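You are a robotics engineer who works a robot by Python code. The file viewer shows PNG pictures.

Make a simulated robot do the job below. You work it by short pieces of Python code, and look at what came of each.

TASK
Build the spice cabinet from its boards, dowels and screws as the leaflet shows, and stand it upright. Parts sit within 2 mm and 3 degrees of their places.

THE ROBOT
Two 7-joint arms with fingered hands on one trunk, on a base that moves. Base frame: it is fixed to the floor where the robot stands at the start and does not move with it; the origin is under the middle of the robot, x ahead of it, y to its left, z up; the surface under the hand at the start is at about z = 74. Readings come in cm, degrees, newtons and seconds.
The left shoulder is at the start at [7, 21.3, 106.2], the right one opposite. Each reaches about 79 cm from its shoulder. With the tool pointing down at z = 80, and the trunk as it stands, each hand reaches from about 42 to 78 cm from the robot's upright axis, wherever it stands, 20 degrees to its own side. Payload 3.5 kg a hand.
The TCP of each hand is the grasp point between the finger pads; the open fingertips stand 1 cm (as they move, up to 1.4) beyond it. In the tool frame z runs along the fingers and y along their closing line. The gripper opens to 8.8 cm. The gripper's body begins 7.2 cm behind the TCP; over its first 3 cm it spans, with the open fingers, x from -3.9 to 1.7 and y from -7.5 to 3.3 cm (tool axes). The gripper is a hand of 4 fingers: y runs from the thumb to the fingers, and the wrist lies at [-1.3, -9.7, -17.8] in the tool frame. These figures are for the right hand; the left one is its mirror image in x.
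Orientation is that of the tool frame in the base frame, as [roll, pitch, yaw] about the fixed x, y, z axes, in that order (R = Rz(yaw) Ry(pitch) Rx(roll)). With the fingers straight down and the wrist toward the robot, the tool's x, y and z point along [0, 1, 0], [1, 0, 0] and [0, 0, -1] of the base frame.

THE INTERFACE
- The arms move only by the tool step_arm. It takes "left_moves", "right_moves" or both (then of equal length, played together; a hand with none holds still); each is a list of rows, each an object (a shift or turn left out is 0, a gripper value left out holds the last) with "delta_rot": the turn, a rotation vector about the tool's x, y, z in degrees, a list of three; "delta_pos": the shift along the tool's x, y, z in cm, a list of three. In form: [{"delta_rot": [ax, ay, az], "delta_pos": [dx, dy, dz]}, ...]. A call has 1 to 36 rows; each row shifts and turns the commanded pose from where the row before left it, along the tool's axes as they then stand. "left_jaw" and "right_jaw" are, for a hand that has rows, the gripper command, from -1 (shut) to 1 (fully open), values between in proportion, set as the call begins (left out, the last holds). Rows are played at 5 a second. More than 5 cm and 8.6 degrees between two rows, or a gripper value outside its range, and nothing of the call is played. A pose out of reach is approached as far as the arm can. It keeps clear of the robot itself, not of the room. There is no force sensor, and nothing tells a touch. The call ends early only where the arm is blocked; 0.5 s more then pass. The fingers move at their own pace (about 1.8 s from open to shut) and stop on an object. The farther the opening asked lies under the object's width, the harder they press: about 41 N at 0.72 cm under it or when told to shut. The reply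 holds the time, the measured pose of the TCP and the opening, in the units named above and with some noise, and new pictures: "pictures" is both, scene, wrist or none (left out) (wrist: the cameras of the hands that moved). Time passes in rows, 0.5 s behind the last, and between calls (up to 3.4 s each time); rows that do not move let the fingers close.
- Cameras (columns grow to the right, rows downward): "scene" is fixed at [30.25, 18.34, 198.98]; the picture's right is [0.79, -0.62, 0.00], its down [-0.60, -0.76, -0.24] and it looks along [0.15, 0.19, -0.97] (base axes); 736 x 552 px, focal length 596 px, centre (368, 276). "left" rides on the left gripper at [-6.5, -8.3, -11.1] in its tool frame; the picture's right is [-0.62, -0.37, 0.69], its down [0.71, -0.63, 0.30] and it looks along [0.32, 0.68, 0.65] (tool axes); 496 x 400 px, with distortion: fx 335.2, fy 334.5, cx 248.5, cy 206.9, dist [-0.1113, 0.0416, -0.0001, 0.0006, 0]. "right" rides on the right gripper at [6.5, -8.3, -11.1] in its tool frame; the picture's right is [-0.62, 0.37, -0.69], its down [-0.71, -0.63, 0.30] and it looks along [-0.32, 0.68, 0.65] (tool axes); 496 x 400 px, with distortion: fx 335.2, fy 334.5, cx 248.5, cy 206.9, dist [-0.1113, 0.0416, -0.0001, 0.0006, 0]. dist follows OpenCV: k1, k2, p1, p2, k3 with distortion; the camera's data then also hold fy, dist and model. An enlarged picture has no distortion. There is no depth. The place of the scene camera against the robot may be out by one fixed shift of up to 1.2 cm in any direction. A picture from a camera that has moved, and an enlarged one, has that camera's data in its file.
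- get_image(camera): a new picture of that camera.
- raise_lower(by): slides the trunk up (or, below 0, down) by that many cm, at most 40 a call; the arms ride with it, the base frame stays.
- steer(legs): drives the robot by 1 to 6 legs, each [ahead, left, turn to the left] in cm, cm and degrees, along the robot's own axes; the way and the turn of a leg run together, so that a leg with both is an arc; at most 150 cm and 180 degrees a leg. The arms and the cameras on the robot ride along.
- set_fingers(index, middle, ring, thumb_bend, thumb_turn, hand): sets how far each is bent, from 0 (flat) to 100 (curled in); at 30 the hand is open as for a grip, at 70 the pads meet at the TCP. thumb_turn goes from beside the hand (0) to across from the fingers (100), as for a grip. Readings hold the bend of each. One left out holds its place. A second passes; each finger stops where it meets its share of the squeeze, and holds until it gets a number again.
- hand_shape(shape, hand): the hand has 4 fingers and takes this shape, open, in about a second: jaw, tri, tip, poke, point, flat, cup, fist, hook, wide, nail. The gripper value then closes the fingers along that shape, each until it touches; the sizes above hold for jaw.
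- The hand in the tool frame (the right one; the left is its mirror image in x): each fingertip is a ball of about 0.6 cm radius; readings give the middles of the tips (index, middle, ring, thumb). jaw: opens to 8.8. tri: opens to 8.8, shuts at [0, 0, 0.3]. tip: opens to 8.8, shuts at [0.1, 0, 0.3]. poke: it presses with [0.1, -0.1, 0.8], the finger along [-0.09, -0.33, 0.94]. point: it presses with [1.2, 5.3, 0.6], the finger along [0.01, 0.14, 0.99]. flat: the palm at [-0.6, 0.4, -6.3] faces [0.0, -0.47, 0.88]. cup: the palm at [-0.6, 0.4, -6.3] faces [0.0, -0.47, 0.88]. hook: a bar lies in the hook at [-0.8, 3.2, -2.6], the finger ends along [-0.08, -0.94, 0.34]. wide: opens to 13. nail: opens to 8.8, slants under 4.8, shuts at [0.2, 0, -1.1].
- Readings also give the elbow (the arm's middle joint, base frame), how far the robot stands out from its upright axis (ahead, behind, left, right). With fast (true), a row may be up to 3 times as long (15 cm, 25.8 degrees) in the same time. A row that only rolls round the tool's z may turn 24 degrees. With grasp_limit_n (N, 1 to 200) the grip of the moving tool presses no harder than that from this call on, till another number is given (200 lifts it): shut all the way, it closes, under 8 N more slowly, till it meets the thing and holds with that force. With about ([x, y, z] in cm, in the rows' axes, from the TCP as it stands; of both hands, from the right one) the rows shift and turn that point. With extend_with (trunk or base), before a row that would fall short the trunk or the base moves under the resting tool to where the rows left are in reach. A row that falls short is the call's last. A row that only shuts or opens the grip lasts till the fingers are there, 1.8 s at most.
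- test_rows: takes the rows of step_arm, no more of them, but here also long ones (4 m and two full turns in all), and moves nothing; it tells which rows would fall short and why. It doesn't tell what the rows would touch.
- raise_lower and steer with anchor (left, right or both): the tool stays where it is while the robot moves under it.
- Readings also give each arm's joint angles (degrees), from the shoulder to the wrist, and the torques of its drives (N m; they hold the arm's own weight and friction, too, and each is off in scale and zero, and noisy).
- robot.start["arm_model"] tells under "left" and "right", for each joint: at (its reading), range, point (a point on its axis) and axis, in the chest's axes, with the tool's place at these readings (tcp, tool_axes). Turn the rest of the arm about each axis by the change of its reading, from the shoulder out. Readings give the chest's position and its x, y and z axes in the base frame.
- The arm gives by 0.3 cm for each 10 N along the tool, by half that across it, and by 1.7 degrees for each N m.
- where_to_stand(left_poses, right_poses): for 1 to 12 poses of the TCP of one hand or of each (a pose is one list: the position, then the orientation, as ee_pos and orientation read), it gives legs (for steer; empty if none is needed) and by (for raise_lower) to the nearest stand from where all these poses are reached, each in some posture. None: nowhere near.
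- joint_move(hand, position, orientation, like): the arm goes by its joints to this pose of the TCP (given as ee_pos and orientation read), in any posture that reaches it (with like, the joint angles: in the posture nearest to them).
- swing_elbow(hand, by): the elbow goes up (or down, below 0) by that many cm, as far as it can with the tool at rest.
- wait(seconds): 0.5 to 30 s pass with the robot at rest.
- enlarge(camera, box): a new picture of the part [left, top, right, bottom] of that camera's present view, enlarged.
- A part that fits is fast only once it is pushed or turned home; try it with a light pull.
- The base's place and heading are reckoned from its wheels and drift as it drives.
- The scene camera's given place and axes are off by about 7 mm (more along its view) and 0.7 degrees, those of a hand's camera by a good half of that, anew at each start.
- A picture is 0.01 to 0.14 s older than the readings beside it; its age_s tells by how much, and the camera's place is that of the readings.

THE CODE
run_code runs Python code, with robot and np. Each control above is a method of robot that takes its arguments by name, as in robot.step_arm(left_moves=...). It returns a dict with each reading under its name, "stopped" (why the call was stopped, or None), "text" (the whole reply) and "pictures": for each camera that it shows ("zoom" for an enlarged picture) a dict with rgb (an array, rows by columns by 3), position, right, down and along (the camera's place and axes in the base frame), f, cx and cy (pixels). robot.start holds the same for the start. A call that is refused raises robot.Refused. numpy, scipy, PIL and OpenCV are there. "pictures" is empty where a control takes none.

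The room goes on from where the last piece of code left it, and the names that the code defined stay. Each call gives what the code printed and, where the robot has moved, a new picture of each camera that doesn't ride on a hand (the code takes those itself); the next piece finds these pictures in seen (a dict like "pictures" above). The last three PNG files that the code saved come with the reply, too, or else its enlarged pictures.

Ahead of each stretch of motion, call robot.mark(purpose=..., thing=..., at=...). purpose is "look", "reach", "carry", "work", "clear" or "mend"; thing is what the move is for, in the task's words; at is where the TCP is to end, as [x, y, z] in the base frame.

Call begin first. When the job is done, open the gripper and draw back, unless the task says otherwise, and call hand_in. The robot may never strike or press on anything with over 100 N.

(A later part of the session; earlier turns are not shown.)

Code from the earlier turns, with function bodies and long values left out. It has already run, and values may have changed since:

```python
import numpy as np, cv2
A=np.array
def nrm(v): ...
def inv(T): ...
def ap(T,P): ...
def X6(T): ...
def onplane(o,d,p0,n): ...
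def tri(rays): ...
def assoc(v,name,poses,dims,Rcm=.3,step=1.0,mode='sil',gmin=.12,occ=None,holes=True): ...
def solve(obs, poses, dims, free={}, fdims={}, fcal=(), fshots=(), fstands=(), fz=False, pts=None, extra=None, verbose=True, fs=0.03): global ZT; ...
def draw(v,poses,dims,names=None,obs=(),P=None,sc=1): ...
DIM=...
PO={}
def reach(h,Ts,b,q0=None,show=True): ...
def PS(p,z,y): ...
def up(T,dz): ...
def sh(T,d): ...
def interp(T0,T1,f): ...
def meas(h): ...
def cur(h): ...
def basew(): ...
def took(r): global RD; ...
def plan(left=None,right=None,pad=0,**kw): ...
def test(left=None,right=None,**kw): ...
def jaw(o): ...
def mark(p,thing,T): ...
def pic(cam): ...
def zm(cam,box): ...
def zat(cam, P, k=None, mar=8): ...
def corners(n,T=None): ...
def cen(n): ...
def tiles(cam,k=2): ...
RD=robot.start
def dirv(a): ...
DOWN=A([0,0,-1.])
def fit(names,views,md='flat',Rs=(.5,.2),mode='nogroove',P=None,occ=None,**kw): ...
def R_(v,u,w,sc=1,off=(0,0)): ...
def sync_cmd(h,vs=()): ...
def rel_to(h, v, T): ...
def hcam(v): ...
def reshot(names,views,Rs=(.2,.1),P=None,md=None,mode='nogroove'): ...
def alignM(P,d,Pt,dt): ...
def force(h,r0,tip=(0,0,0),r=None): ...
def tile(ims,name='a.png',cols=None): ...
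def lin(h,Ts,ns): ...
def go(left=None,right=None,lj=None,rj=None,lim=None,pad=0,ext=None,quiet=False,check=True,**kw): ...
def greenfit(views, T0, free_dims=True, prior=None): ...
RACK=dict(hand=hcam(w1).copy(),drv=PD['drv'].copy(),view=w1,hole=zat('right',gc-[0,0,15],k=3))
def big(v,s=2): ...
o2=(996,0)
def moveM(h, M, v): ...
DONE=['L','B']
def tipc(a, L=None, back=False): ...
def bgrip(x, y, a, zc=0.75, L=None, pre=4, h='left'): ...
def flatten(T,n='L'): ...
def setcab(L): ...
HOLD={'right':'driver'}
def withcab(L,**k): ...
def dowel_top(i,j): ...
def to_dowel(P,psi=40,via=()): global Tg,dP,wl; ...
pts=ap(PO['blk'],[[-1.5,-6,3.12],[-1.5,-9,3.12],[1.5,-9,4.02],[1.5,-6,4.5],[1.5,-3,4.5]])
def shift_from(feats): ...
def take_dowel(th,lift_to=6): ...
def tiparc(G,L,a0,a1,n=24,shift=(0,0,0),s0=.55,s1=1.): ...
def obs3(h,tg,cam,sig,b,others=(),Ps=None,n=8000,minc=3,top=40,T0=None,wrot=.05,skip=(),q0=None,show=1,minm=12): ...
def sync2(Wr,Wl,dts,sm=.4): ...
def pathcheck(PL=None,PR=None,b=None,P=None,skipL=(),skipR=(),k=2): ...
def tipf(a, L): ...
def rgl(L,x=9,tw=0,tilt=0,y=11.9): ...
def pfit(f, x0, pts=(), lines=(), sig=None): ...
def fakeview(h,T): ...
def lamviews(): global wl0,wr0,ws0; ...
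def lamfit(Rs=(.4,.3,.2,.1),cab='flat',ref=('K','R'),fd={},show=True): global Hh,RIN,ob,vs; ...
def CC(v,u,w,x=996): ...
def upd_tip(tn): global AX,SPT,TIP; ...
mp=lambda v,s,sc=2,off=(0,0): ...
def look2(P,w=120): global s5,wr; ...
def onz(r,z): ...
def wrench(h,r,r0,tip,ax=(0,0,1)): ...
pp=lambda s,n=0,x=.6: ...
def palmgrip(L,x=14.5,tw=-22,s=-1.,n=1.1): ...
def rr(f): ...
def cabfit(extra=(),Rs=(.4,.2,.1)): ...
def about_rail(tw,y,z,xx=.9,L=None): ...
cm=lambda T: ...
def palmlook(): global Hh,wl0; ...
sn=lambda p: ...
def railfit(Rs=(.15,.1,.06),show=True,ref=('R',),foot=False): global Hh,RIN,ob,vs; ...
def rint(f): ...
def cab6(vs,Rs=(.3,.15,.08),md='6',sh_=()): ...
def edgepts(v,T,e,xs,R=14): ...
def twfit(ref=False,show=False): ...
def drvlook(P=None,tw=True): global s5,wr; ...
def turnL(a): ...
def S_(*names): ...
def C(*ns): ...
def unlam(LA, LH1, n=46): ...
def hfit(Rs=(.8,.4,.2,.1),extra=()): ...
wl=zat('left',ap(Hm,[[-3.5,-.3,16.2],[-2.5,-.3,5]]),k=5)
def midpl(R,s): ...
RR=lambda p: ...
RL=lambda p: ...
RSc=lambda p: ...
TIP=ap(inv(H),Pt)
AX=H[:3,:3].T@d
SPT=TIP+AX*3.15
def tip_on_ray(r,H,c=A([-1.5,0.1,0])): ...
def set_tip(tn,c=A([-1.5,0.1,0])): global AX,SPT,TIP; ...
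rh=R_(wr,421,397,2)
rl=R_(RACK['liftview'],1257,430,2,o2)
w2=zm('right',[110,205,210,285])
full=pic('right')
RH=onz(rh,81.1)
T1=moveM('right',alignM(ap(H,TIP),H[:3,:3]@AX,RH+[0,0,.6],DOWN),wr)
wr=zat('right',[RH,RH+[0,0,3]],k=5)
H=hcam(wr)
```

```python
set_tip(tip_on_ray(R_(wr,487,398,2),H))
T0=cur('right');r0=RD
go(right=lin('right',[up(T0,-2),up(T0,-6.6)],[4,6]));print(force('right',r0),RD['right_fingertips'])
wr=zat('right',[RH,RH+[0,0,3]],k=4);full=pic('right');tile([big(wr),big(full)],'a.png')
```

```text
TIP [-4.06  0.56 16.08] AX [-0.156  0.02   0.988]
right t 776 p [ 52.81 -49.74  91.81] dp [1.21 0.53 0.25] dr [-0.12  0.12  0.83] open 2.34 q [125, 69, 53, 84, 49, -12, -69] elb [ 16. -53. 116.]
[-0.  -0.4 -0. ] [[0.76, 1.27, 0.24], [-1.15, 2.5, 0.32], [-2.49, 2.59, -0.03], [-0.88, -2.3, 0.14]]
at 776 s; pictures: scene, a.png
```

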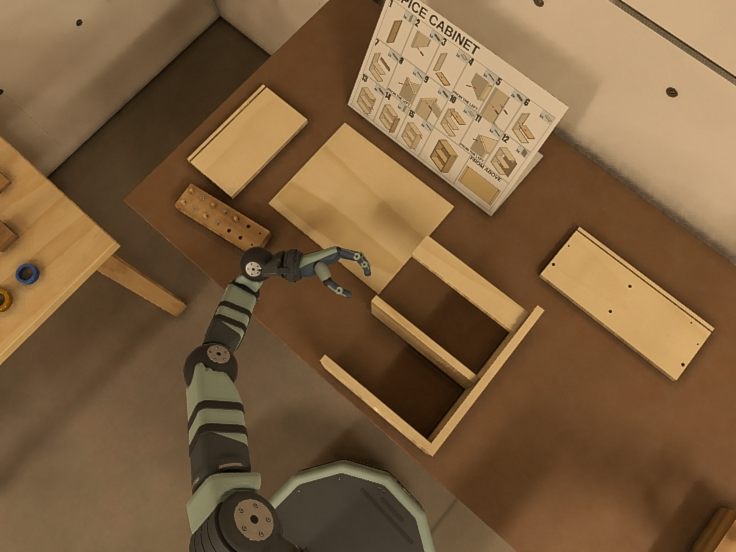

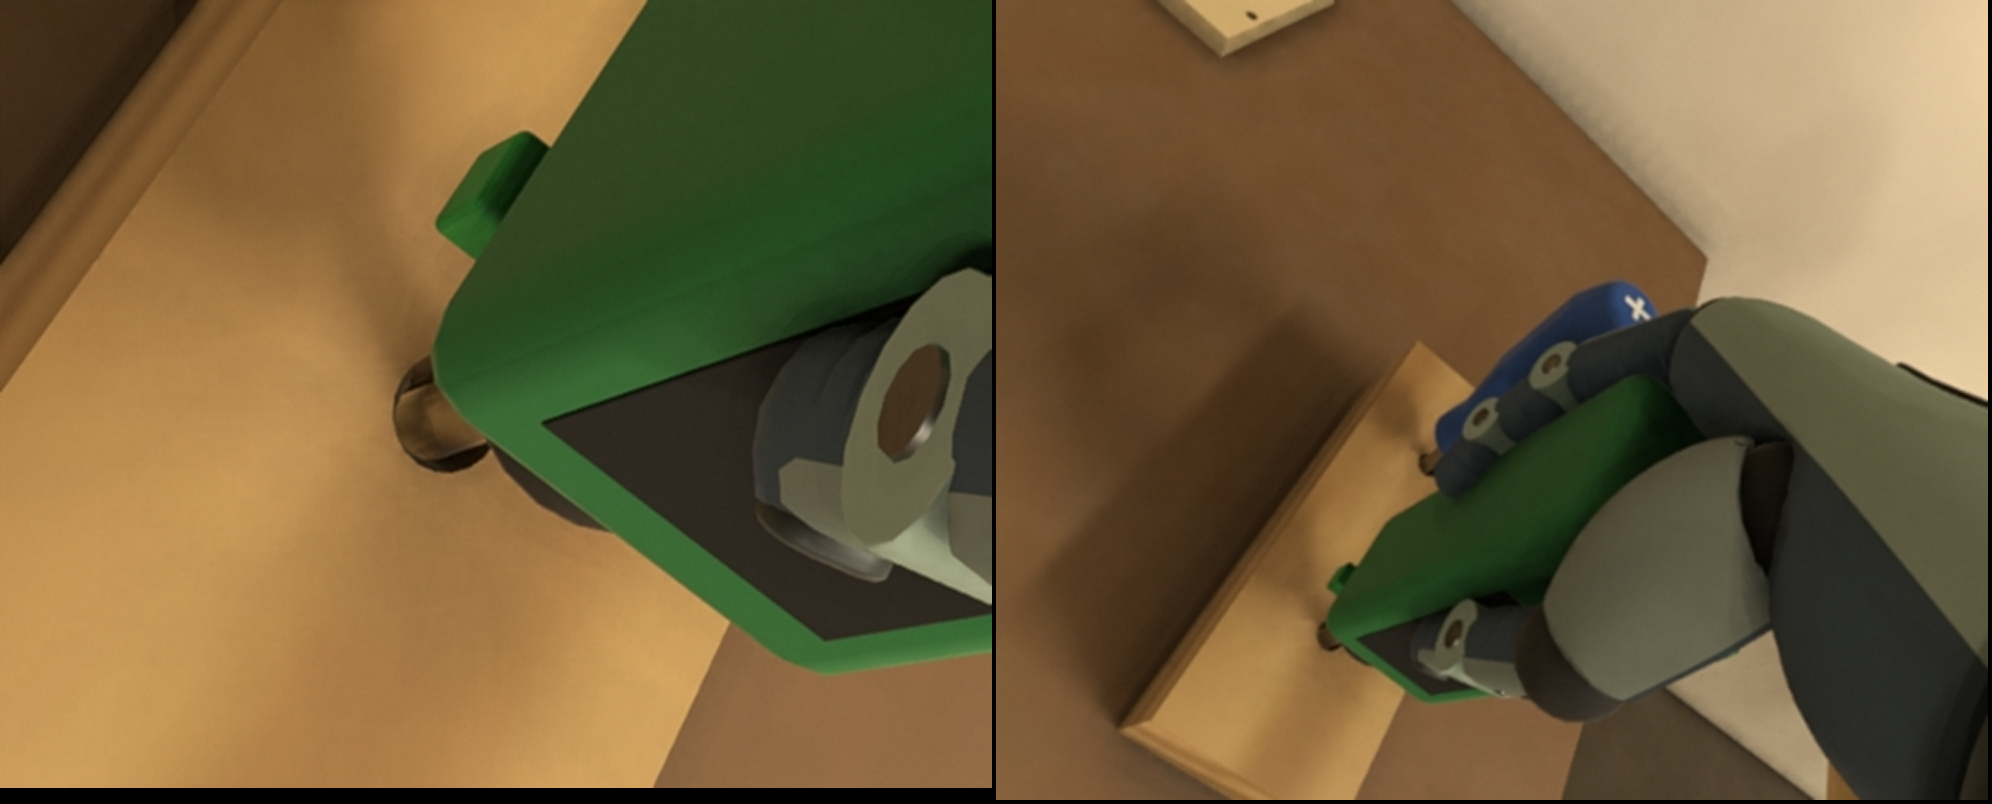

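```python
T0=cur('right')
go(right=lin('right',[up(T0,-.68)],[2]),quiet=True);print(force('right',r0))
T0=cur('right');mark('clear','powered screwdriver',up(T0,9))
go(right=A([T0]*4+list(lin('right',[up(T0,3),up(T0,9)],[3,3]))),rj=jaw(6.4));HOLD.pop('right');sync_cmd('right');sync_cmd('left')
full=pic('right');wr=zat('right',[RH,RH+[0,0,16]],mar=25)
Dr=greenfit([wr],RACK['drv2'],False,prior=A([.5,.5,.2,3,3,10]));print(X6(inv(RACK['drv2'])@Dr).round(2));RACK['now']=Dr
tile([big(draw(wr,{'drv':Dr},DIM,['drv'])),big(full)],'a.png')
```

```text
[-0.3 -0.4 -1.6]
right t 781 p [ 52.69 -49.66  99.97] dp [1.09 0.61 0.09] dr [-0.13  0.02  0.92] open 6.27 q [133, 65, 56, 79, 62, -16, -71] elb [ 16. -51. 118.]
green med 0.085 [ 0.16 -0.02  0.22  0.43 -0.46  0.33 -0.   -0.    0.  ]
[ 0.16 -0.02  0.22  0.43 -0.46  0.33]
at 781 s; pictures: scene, a.png
```

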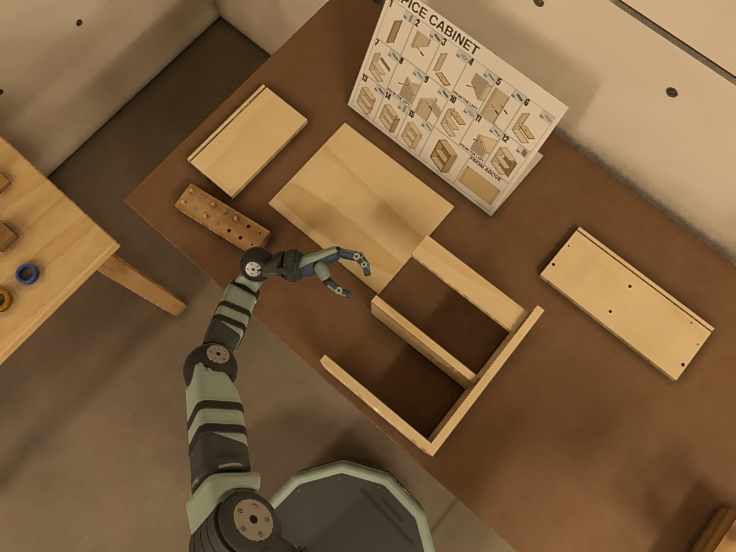

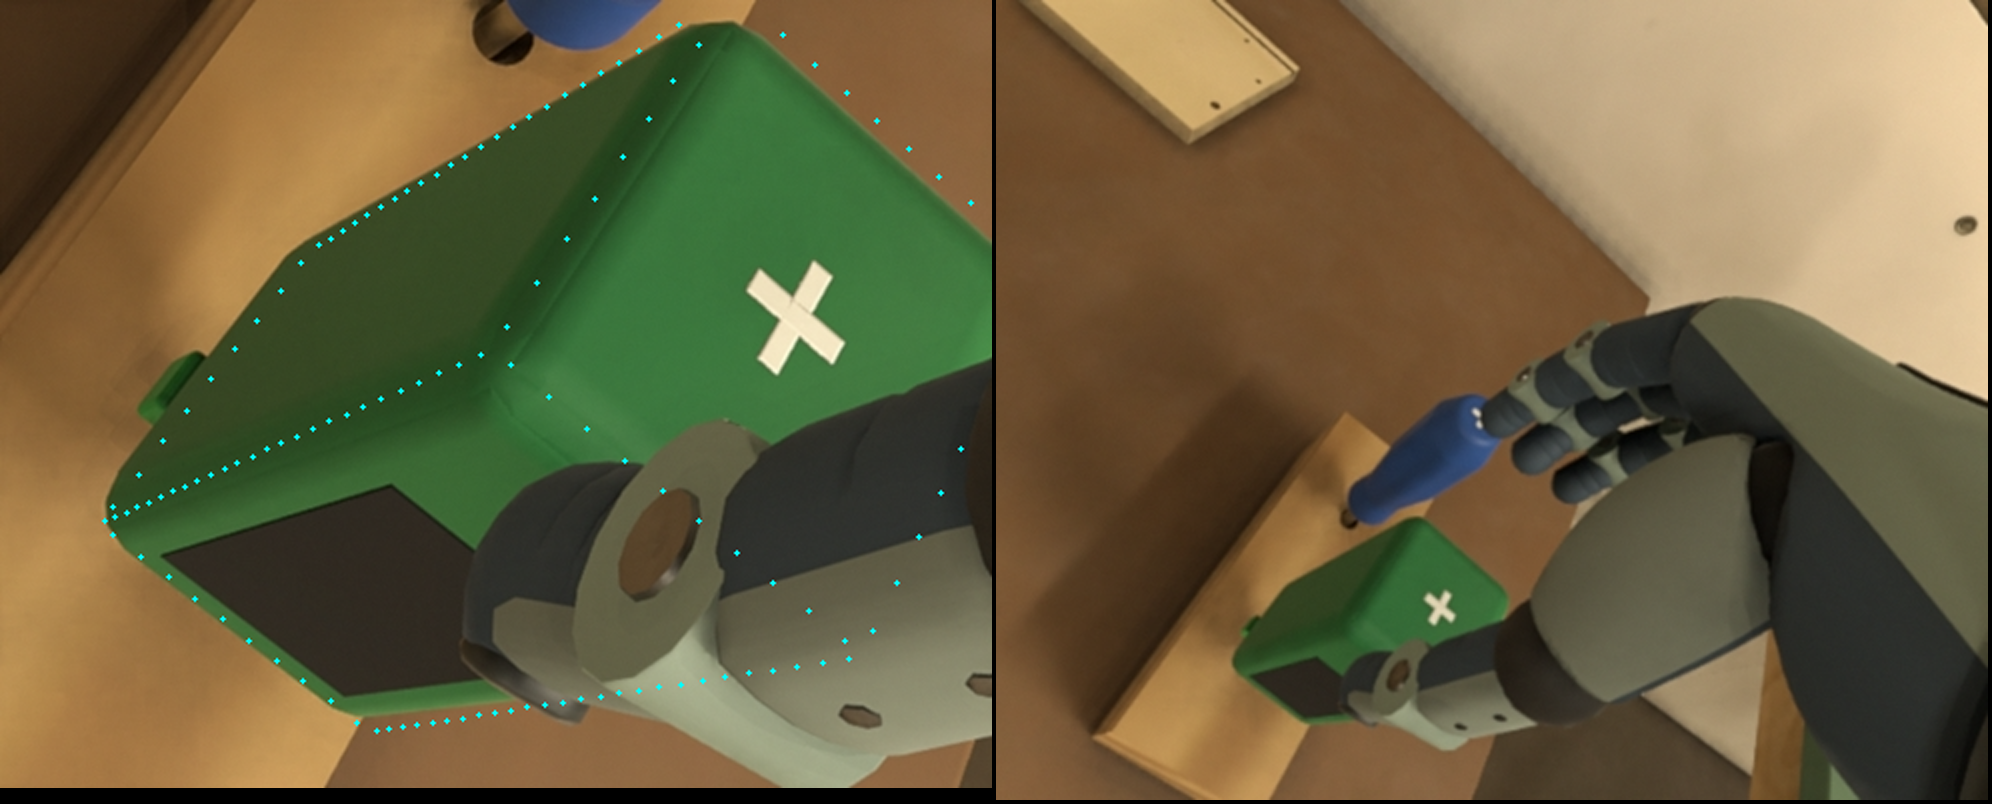

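```python
LH=PO['L'].copy();LV1=tipc(90,LH)@LH;Ph=ap(LV1,[1.5,3.5,33.25]);b=basew()
Ps=[withcab(LV1),withcab(LH),withcab(tipc(45,LH)@LH)]
TR=obs3('right',[Ph,Ph+[0,0,4],Ph+[-1,-1,1],Ph+[1,1,1]],A([48,-26,94]),A([4,4,4.]),b,Ps=Ps,minc=4,n=4000,top=25)
G=bgrip(22.9,9.5,90,zc=15.75,pre=4)
vs=tiles('left');reshot(DONE,vs,mode='sil',Rs=(.3,.1))
Gc=rel_to('left',vs[0],G);Gp=sh(Gc,LH[:3,0]*5.3)
T0=cur('right')
PR,PL=sync2([up(interp(T0,TR,.15),2.5),up(interp(T0,TR,.6),5),TR],[interp(cur('left'),Gp,.4),Gp,Gc],[.6,.7,1.2])
pathcheck(PL,PR);test(left=PL,right=PR)
arc=tiparc(Gc,LH,0,90);print(reach('left',[Gc]+list(arc[[6,9,12,15,18,23]]),b,RD['left_joint angles']))
```

```text
25 TCP [ 57.8 -24.9  83.1] z [ 0.02  0.44 -0.9 ] y [0.96 0.23 0.13] cam [ 47.8 -26.   94.7] rot 24
 q [ 98.  51.  59.  92.  14.  -5. -56.] err 0.0 mar 52 elb [ 25. -48. 111.] wr [ 48. -36.  97.]
edges 583 med 0.016 p90 0.069 | pts 3 med 0.006 max 0.064
margin L [26, 26, 26, 27, 28, 29, 31, 31]
margin R [25, 26, 29, 38, 47, 49, 50, 52]
world L [3, 3, 3, 2, 1, 1, 1, 0]
world R [-1, -1, 1, 4, 4, 2, 3, 3]
pair [57, 57, 57, 56, 56, 55, 50, 47]
15 rows: every row is in reach
left fingertips at the last pose, as now bent (base frame): [[49.4, 33.9, 84.1], [49.6, 33.9, 82.7], [49.6, 34.3, 81.3], [43.9, 32.8, 83.2]]
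right fingertips at the last pose, as now bent (base frame): [[64.2, -12.4, 83.7], [64.7, -13.5, 83.1], [65.4, -14.7, 82.8], [57.4, -15.8, 82.5]]
 q [ 40.  66.  89.  68. -53. -46.  -3.] err 0.0 mar 31 elb [21. 42. 99.] wr [42. 43. 82.]
 q [ 78.  83.  69. 100. -15. -29. -28.] err 0.0 mar 44 elb [ 18.  46. 108.] wr [42. 38. 93.]
 q [ 99.  84.  70. 115.  15. -10. -33.] err 0.0 mar 29 elb [ 18.  46. 110.] wr [ 42.  32. 103.]
 q [112.  69.  74. 122.  39.   7. -22.] err 0.0 mar 22 elb [ 24.  43. 114.] wr [ 43.  22. 110.]
 q [126.  42.  67. 118.  52.  11.  -4.] err 0.0 mar 26 elb [ 31.  33. 123.] wr [ 43.  10. 115.]
 q [133.  18.  60. 109.  55.   5.   5.] err 0.0 mar 29 elb [ 32.  22. 128.] wr [ 43.   1. 115.]
 q [133.   2.  58.  99.  59.  -2.   7.] err 0.0 mar 25 elb [ 32.  14. 129.] wr [ 43.  -6. 115.]
22.359550412058887
at 781 s; pictures: scene, 2582_zoom.png, 2583_zoom.png, 2584_zoom.png
```

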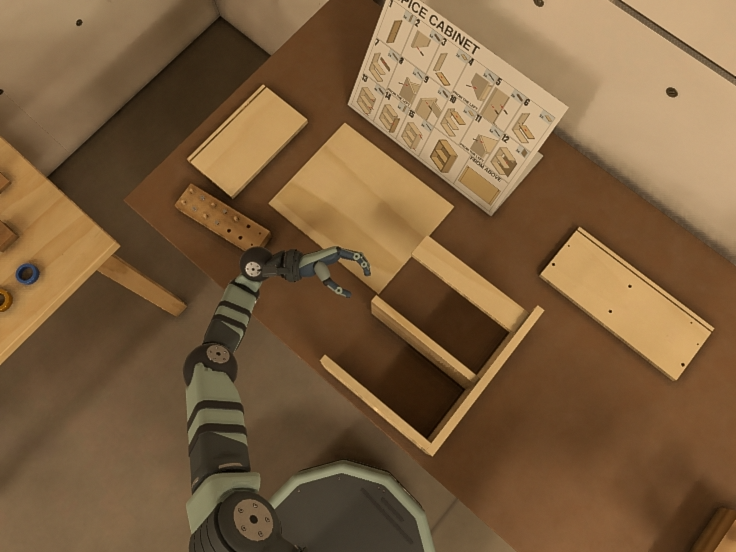

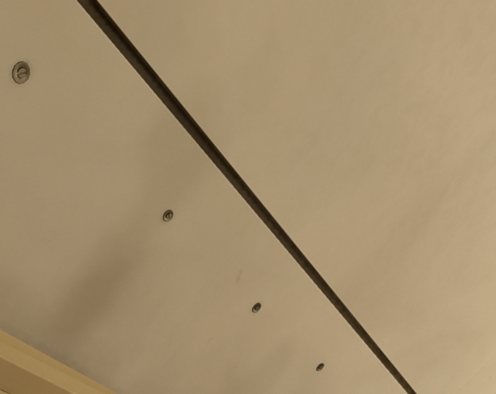

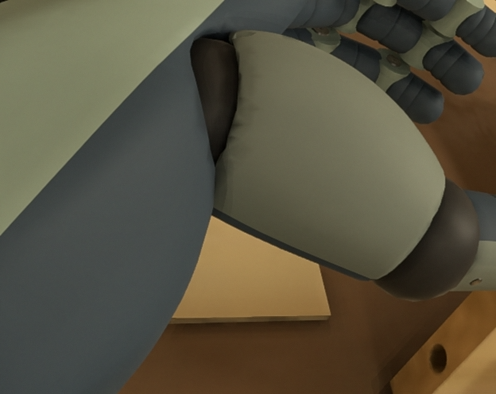

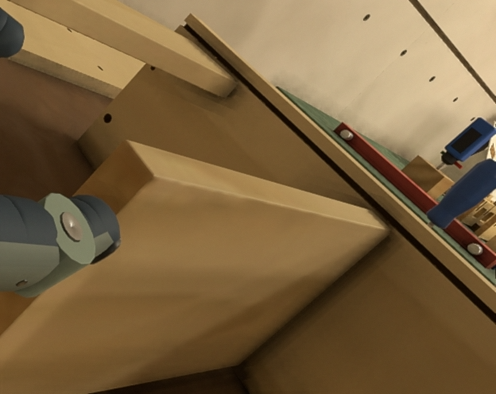

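```python
mark('reach','shelf (to tip the frame onto its left side)',Gc)
go(left=PL,right=PR)
vs=tiles('left');reshot(DONE,vs,mode='sil',Rs=(.3,.1));Hh=hcam(vs[0]);tp=ap(inv(LH)@Hh,RD['left_fingertips']);print(tp.round(2))
dz=15.75-(tp[:3,2].mean()+tp[3,2])/2;print(dz)
go(left=lin('left',[sh(cur('left'),LH[:3,2]*dz)],[1]),lj=-1,lim=28,pad=5,quiet=True);print(RD['left_fingertips'])
s=hfit(Rs=(.3,.1));tile([big(draw(pic('left'),PO,DIM,DONE)),big(draw(pic('right'),PO,DIM,DONE))],'a.png')
```

```text
left t 785 p [52.11 25.   83.37] dp [-0.16 -0.04 -0.03] dr [-0.1   0.06 -0.26] open 4.32 q [48, 66, 76, 68, -61, -42, 2] elb [22. 42. 99.]
right t 785 p [ 57.99 -25.06  83.24] dp [ 0.21 -0.14  0.09] dr [ 0.06  0.11 -0.32] open 6.27 q [97, 52, 61, 93, 16, -4, -56] elb [ 25. -48. 111.]
edges 425 med 0.023 p90 0.035 | pts 2 med 0.017 max 0.081
[[22.47 10.16 18.35]
 [22.42  8.71 18.42]
 [22.79  7.37 18.55]
 [22.58  9.31 12.64]]
0.20839885838084093
[[-0.51, 0.79, 0.42], [0.91, 0.81, 0.27], [2.32, 0.56, 0.09], [0.02, -1.47, 0.33]]
cab moved [-0.01  0.    0.    0.    0.12  0.  ] origin [36.87  1.67 73.98]
at 787 s; pictures: scene, a.png
```

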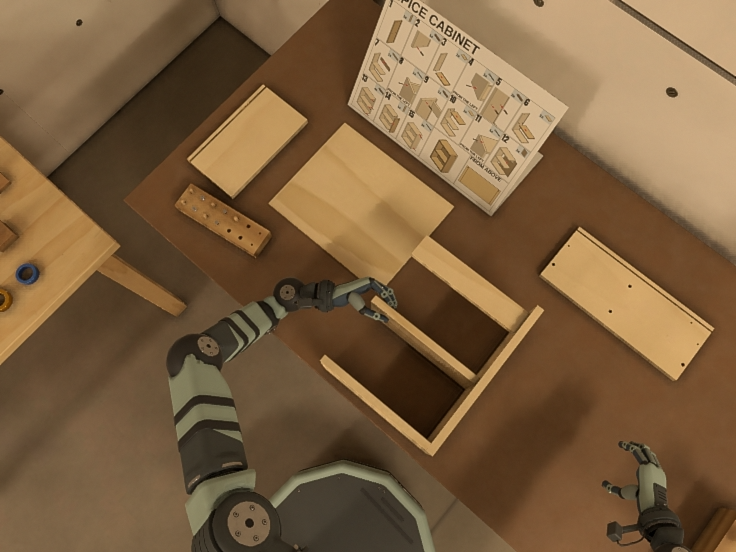

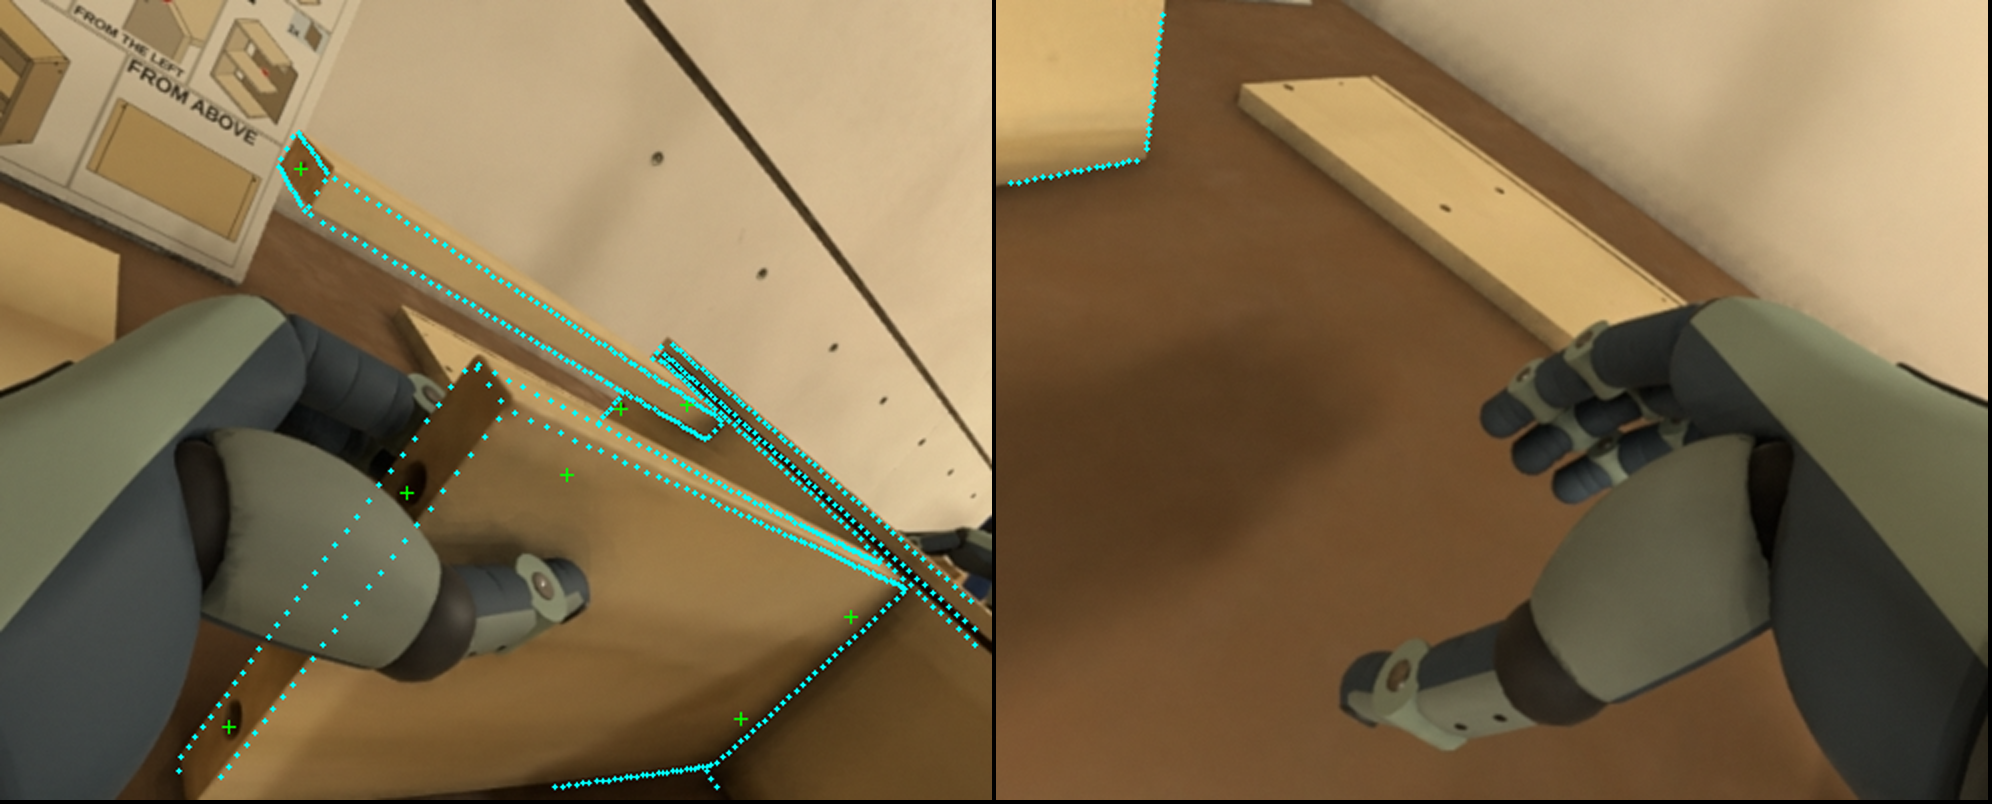

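```python
LH=PO['L'].copy();Gc=cur('left');arc=tiparc(Gc,LH,0,90,n=26);LV1=tipc(90,LH)@LH
mark('work','tip the frame onto its left side',arc[-1]);r0=RD
go(left=arc,pad=1);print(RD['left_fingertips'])
setcab(LV1)
def vfit(Rs=(.8,.4,.2,.1),extra=()):
    L0=PO['L'].copy();P_=np.vstack([corners(n) for n in DONE])
    sv=[zat('scene',P_,mar=15)]+list(extra)
    for Rc in Rs:
        ob=sum([assoc(v,k,PO,DIM,Rc,mode='sil',step=.4) for k in DONE for v in sv],[]);solve(ob,PO,DIM,{tuple(DONE):[1,2,3]},fs=Rc/5,verbose=False)
    print('cab moved',X6(inv(L0)@PO['L']).round(2),'origin',PO['L'][:3,3].round(2),'X',PO['L'][:3,0].round(3));return sv[0]
S_('X6','D6')
s=zat('scene',np.vstack([corners(n) for n in DONE]),mar=15)
tile([big(draw(pic('right'),PO,DIM,DONE)),draw(s,PO,DIM,DONE,sc=1.35)],'a.png')
```

```text
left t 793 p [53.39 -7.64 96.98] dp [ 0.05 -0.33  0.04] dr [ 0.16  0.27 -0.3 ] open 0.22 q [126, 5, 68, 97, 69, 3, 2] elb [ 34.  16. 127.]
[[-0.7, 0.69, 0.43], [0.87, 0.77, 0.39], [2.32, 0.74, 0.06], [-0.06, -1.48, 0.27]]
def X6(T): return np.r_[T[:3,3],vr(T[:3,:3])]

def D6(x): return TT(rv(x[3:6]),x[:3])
at 793 s; pictures: scene, a.png
```

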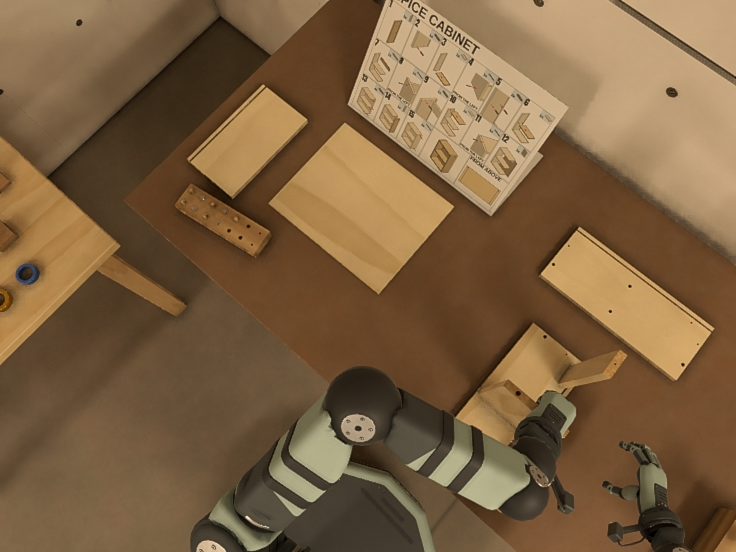

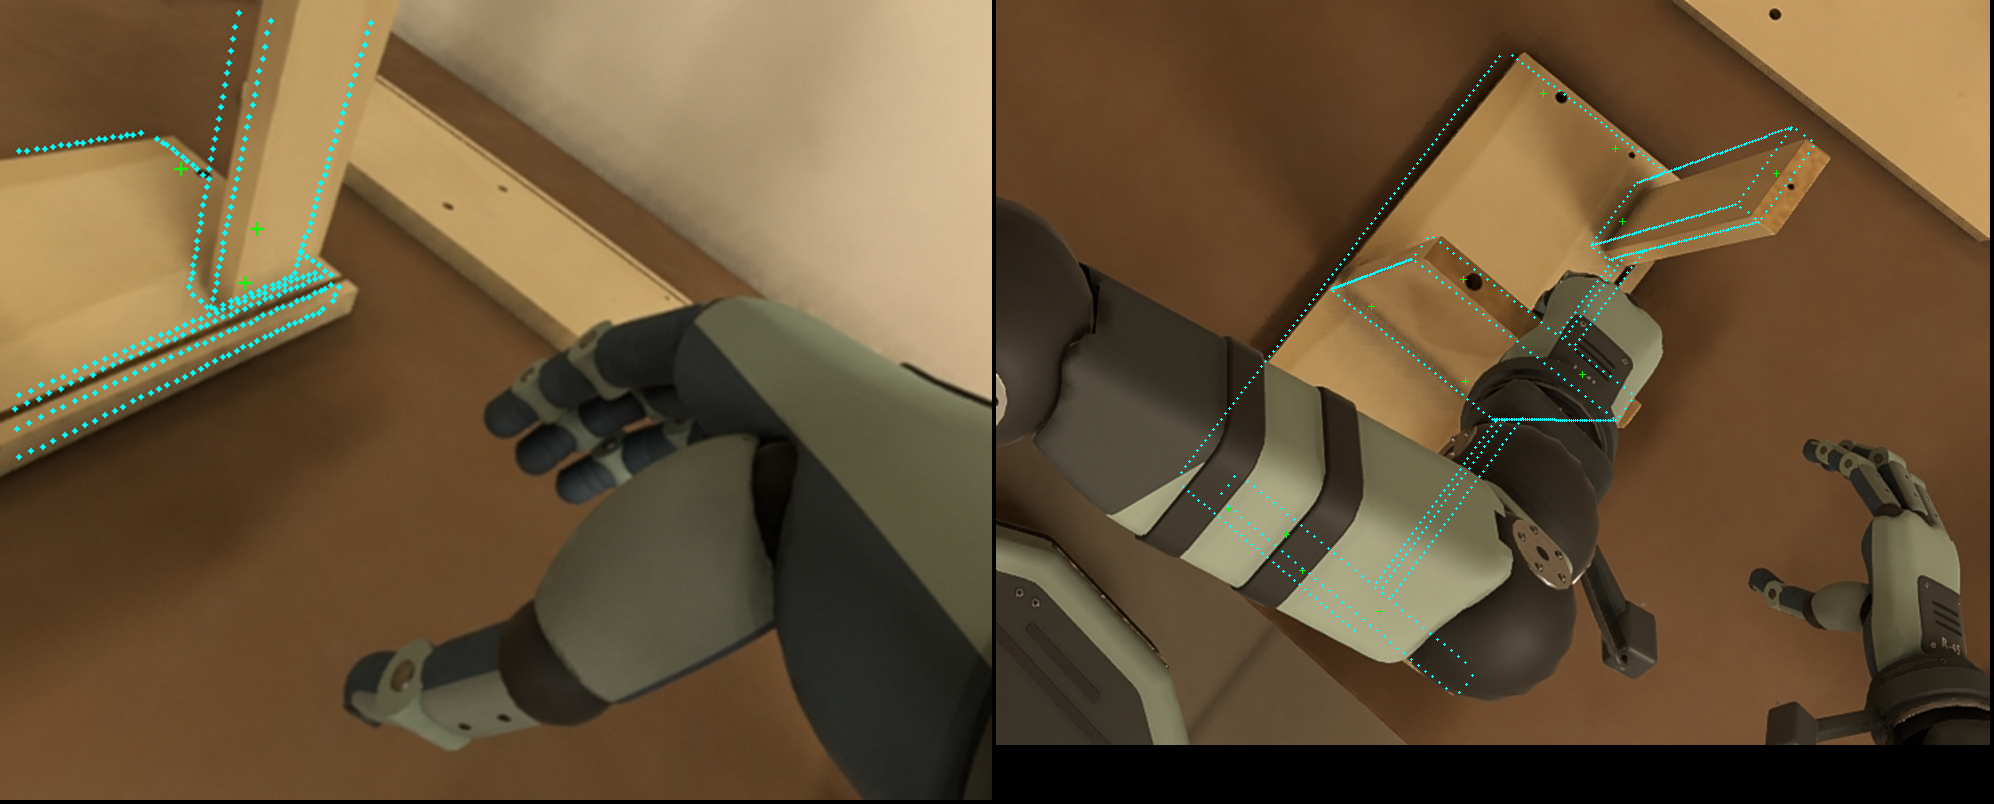

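```python
s=vfit(Rs=(1.2,.8,.4,.2,.1));LV=PO['L'].copy()
vs=tiles('right')+[s]+tiles('left');cab6(vs,Rs=(.4,.2,.1));print(PO['L'].round(3))
tile([big(draw(pic('right'),PO,DIM,DONE)),draw(s,PO,DIM,DONE,sc=1.35)],'a.png')
```

```text
cab moved [ 0.64  0.72 -0.02 -0.    0.01  0.43] origin [36.87  0.95 74.63] X [-0.    -0.007  1.   ]
edges 2346 med 0.015 p90 0.085 | pts 9 med 0.013 max 0.050
cab moved [-0.6   0.08  0.25 -0.09  0.33 -0.22] X [-0.0059 -0.0037  1.    ] feet z [100.52 100.53 100.47 100.48 100.61 100.62 100.57 100.58]
[[-6.0000e-03  2.5000e-02  1.0000e+00  3.7121e+01]
 [-4.0000e-03 -1.0000e+00  2.5000e-02  8.7800e-01]
 [ 1.0000e+00 -4.0000e-03  6.0000e-03  7.4023e+01]
 [ 0.0000e+00  0.0000e+00  0.0000e+00  1.0000e+00]]
at 793 s; pictures: a.png
```

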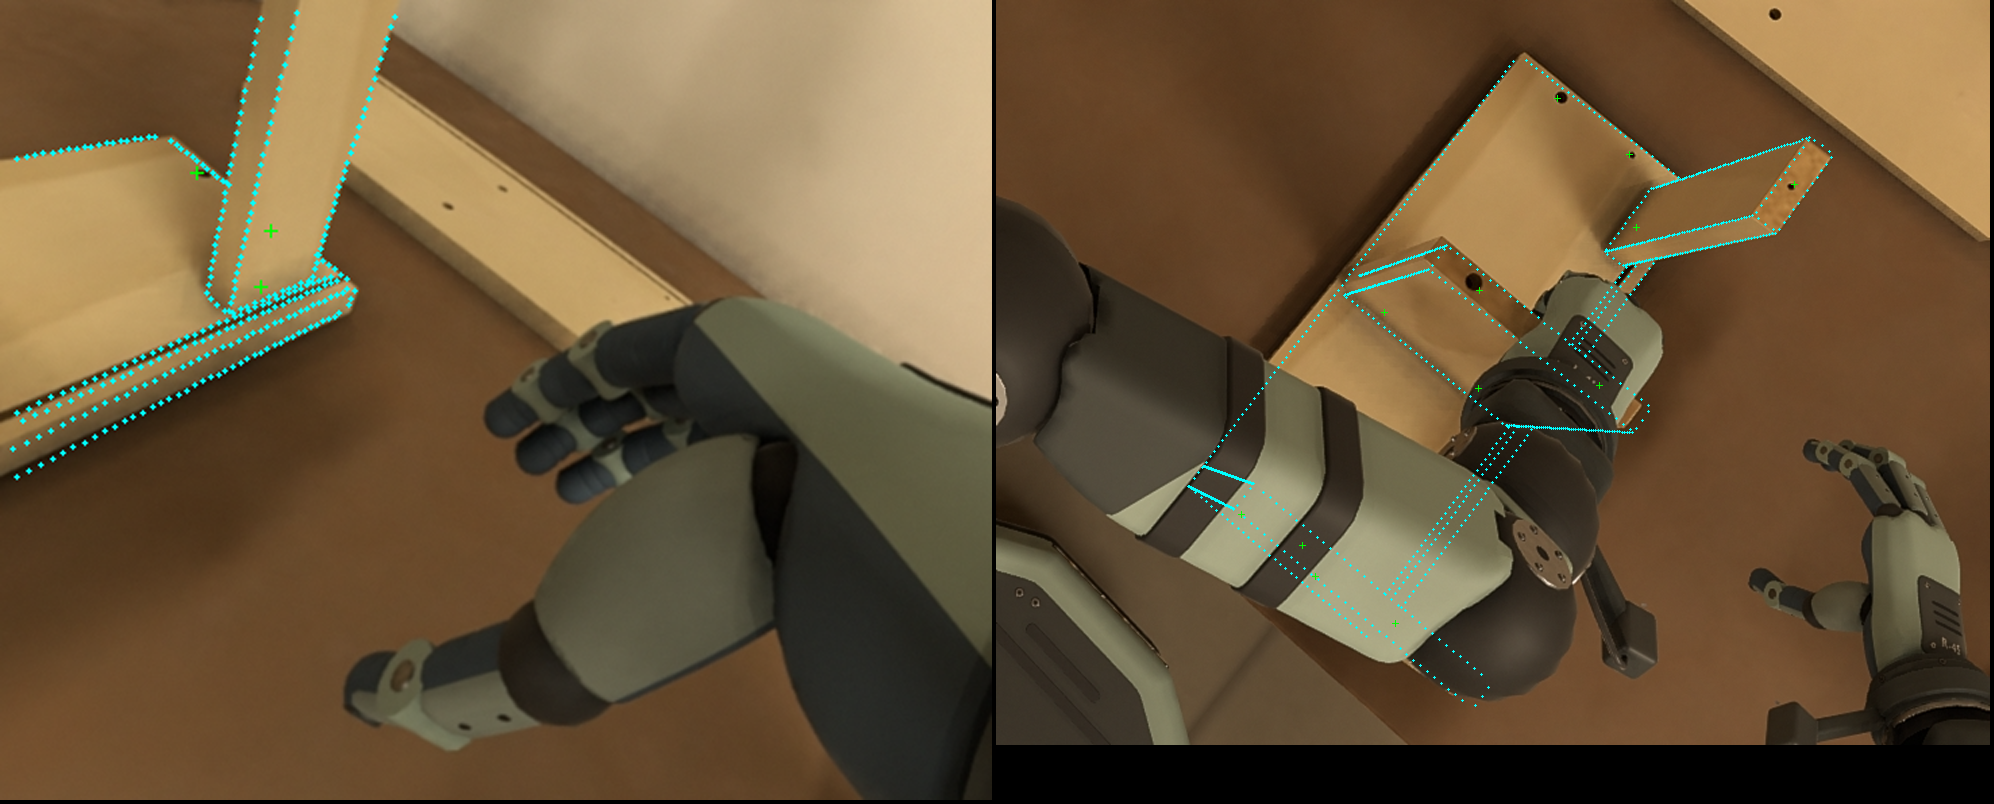

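```python
setcab(flatten(PO['L']))
sb=zat('scene',cen('blk'),k=5);b0=PO['blk'].copy();fit(['blk'],[sb]);print(X6(inv(b0)@PO['blk']).round(2))
T0=cur('left');mark('clear','shelf',up(T0,7))
P=dowel_top(1.5,-3);T9=PS(P,DOWN,dirv(40))
go(left=A([T0]*3+list(plan(left=[(up(T0,5.5),12),up(interp(T0,T9,.15),11)])['left'])),lj=jaw(4))
took(robot.hand_shape(shape='tri',hand='left'))
T0=cur('left')
to_dowel(P,via=[up(interp(T0,T9,.45),7)])
def blk_look(fe=((-1.5,-6,3.12),(-1.5,-9,3.12),(1.5,-9,3.12),(1.5,-6,3.12))):
    global w2,pts
    pts=ap(PO['blk'],A(fe))
    w2=zat('left',np.vstack([pts,dP]),mar=25)
    tile([big(wl),big(draw(w2,PO,DIM,[],P=pts))],'a.png')
blk_look()
s=hfit(Rs=(.6,.3,.15,.1));tile([draw(s,PO,DIM,DONE,sc=1.35),draw(sb,PO,DIM,['blk'],P=P)],'b.png')
```

```text
edges 88 med 0.007 p90 0.072 | pts 0 med 0.000 max 0.000
[0.12 0.03 0.   0.   0.   0.68]
left t 798 p [ 52.55   3.06 105.29] dp [ 0.12 -0.27  0.12] dr [ 0.07 -0.   -0.07] open 4.06 q [144, 20, 61, 107, 69, -8, 1] elb [ 29.  23. 132.]
left t 804 p [47.41 63.36 80.22] dp [ 0.05 -0.22  0.07] dr [0.01 0.14 0.05] open 1.66 q [136, 86, 24, 66, 39, 6, -64] elb [ 16.  46. 110.]
cab moved [ 0.   -0.97  0.3  -2.07 -0.   -0.  ] origin [37.38  1.84 73.98]
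at 804 s; pictures: scene, a.png, b.png
```

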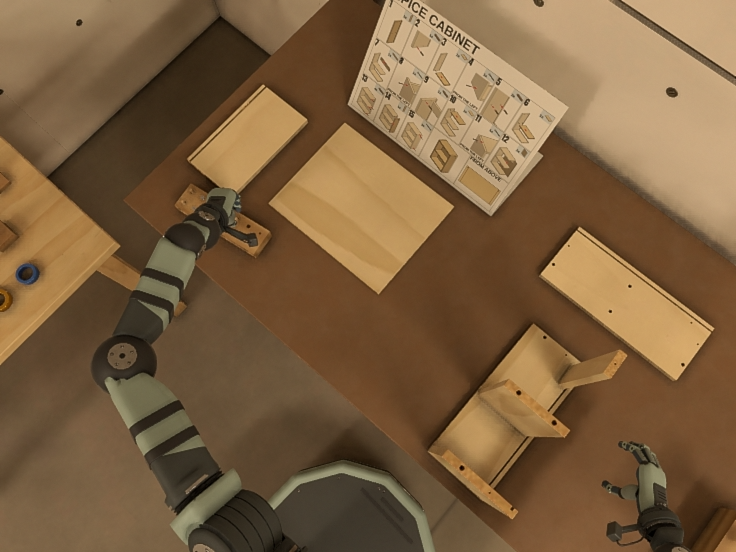

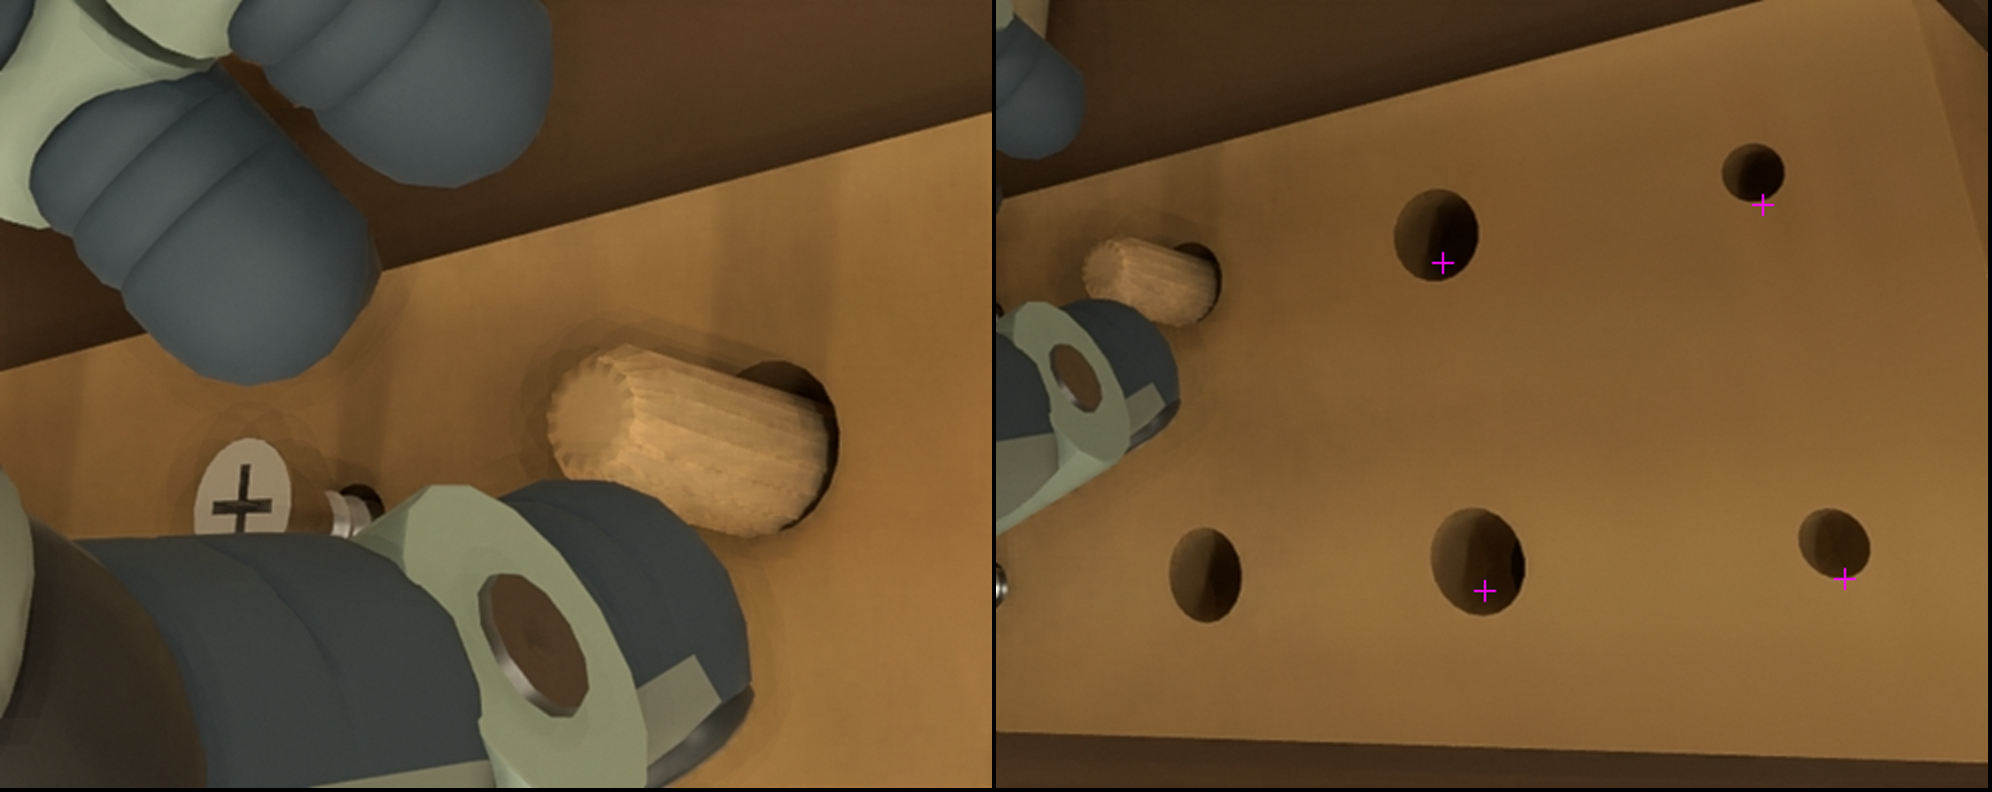

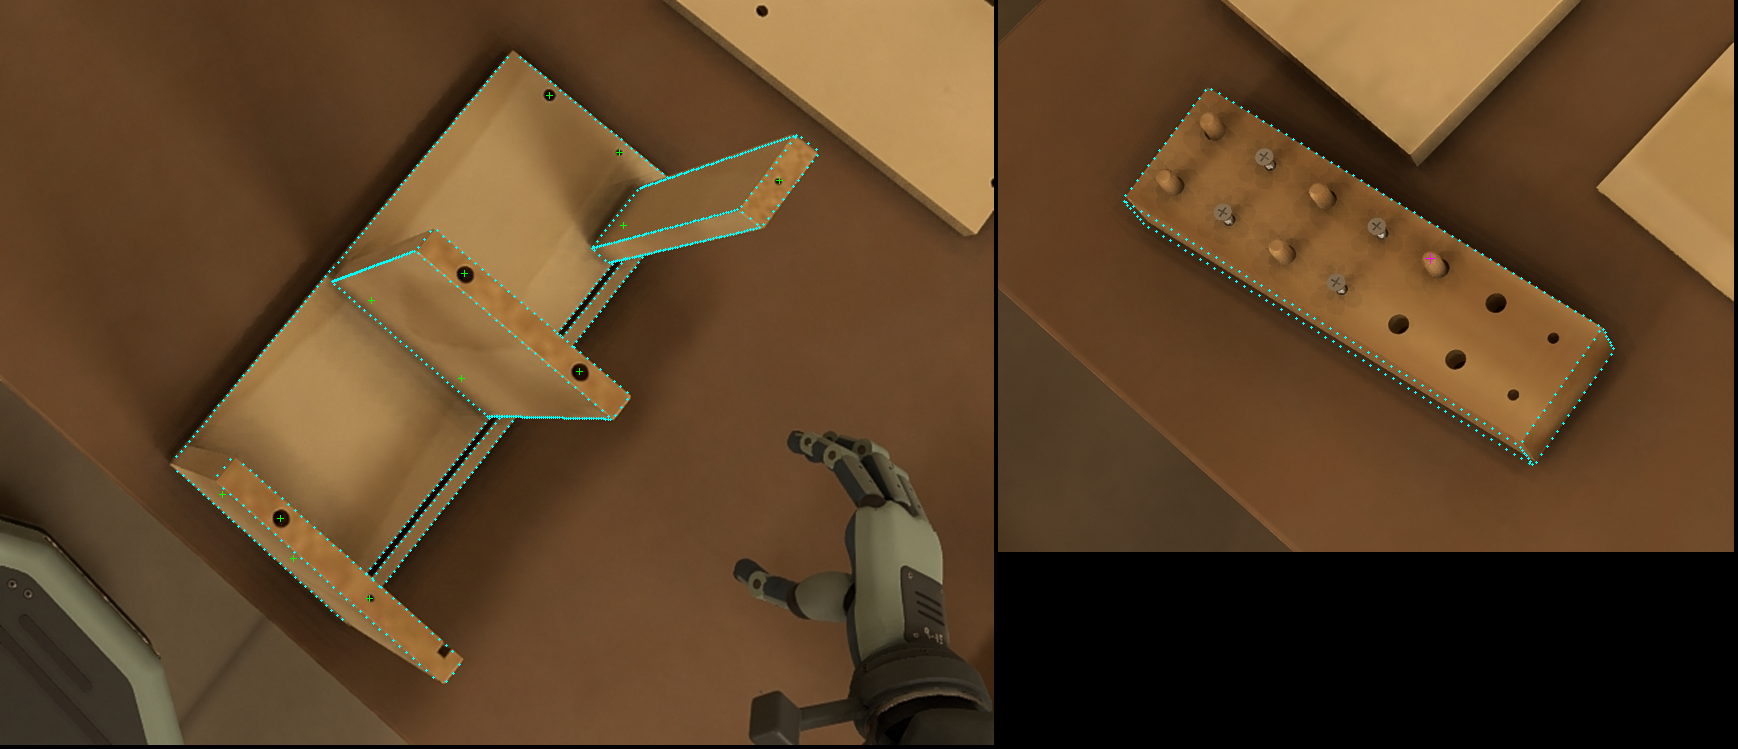

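```python
t,e=shift_from([(R_(w2,1478,562,2,o2),pts[0]),(R_(w2,1834,543,2,o2),pts[1]),(R_(w2,1753,173,2,o2),pts[2]),(R_(w2,1436,235,2,o2),pts[3]),(R_(w2,1205,575,2,o2),ap(PO['blk'],[-1.5,-3,3.12]))]);print(t,e)
top=onplane(*R_(wl,593,413,2),[0,0,78.48+t[2]],[0,0,1]);th=ap(inv(hcam(wl)),top);print(th)
assert abs(th[0])<.5 and abs(th[1])<.5 and 1.3<th[2]<2.1
T2=take_dowel(th)
mark('carry','dowel',up(T2,5))
go(left=[(up(T2,2.2),4),(up(T2,4),8)])
w1=zat('left',ap(meas('left'),[[0,0,0],[0,0,4]]),k=4);tile([big(w1)],'a.png');print(RD['left_fingertips'],RD['left_bend'])
```

```text
[0.24040268 0.01787029 0.1147032 ] [0.008, 0.008, 0.005, 0.001, 0.005]
[0.23682454 0.22015263 1.58652654]
left open 0.35 [[-0.74, 0.6, 0.33], [0.85, 0.59, 0.36], [2.12, -0.46, -5.07], [0.06, -0.73, 0.24]] [70.0, 70.0, 99.0, 68.0, 100.0]
left t 810 p [47.33 63.66 82.38] dp [-0.05 -0.24  0.01] dr [0.01 0.14 0.05] open 0.24 q [142, 88, 26, 66, 45, 8, -68] elb [ 15.  46. 110.]
[[-0.78, 0.48, 0.26], [0.84, 0.73, 0.3], [2.2, -0.44, -5.23], [0.09, -0.67, 0.17]] [70.0, 69.0, 100.0, 69.0, 100.0]
at 809 s; pictures: scene, a.png
```

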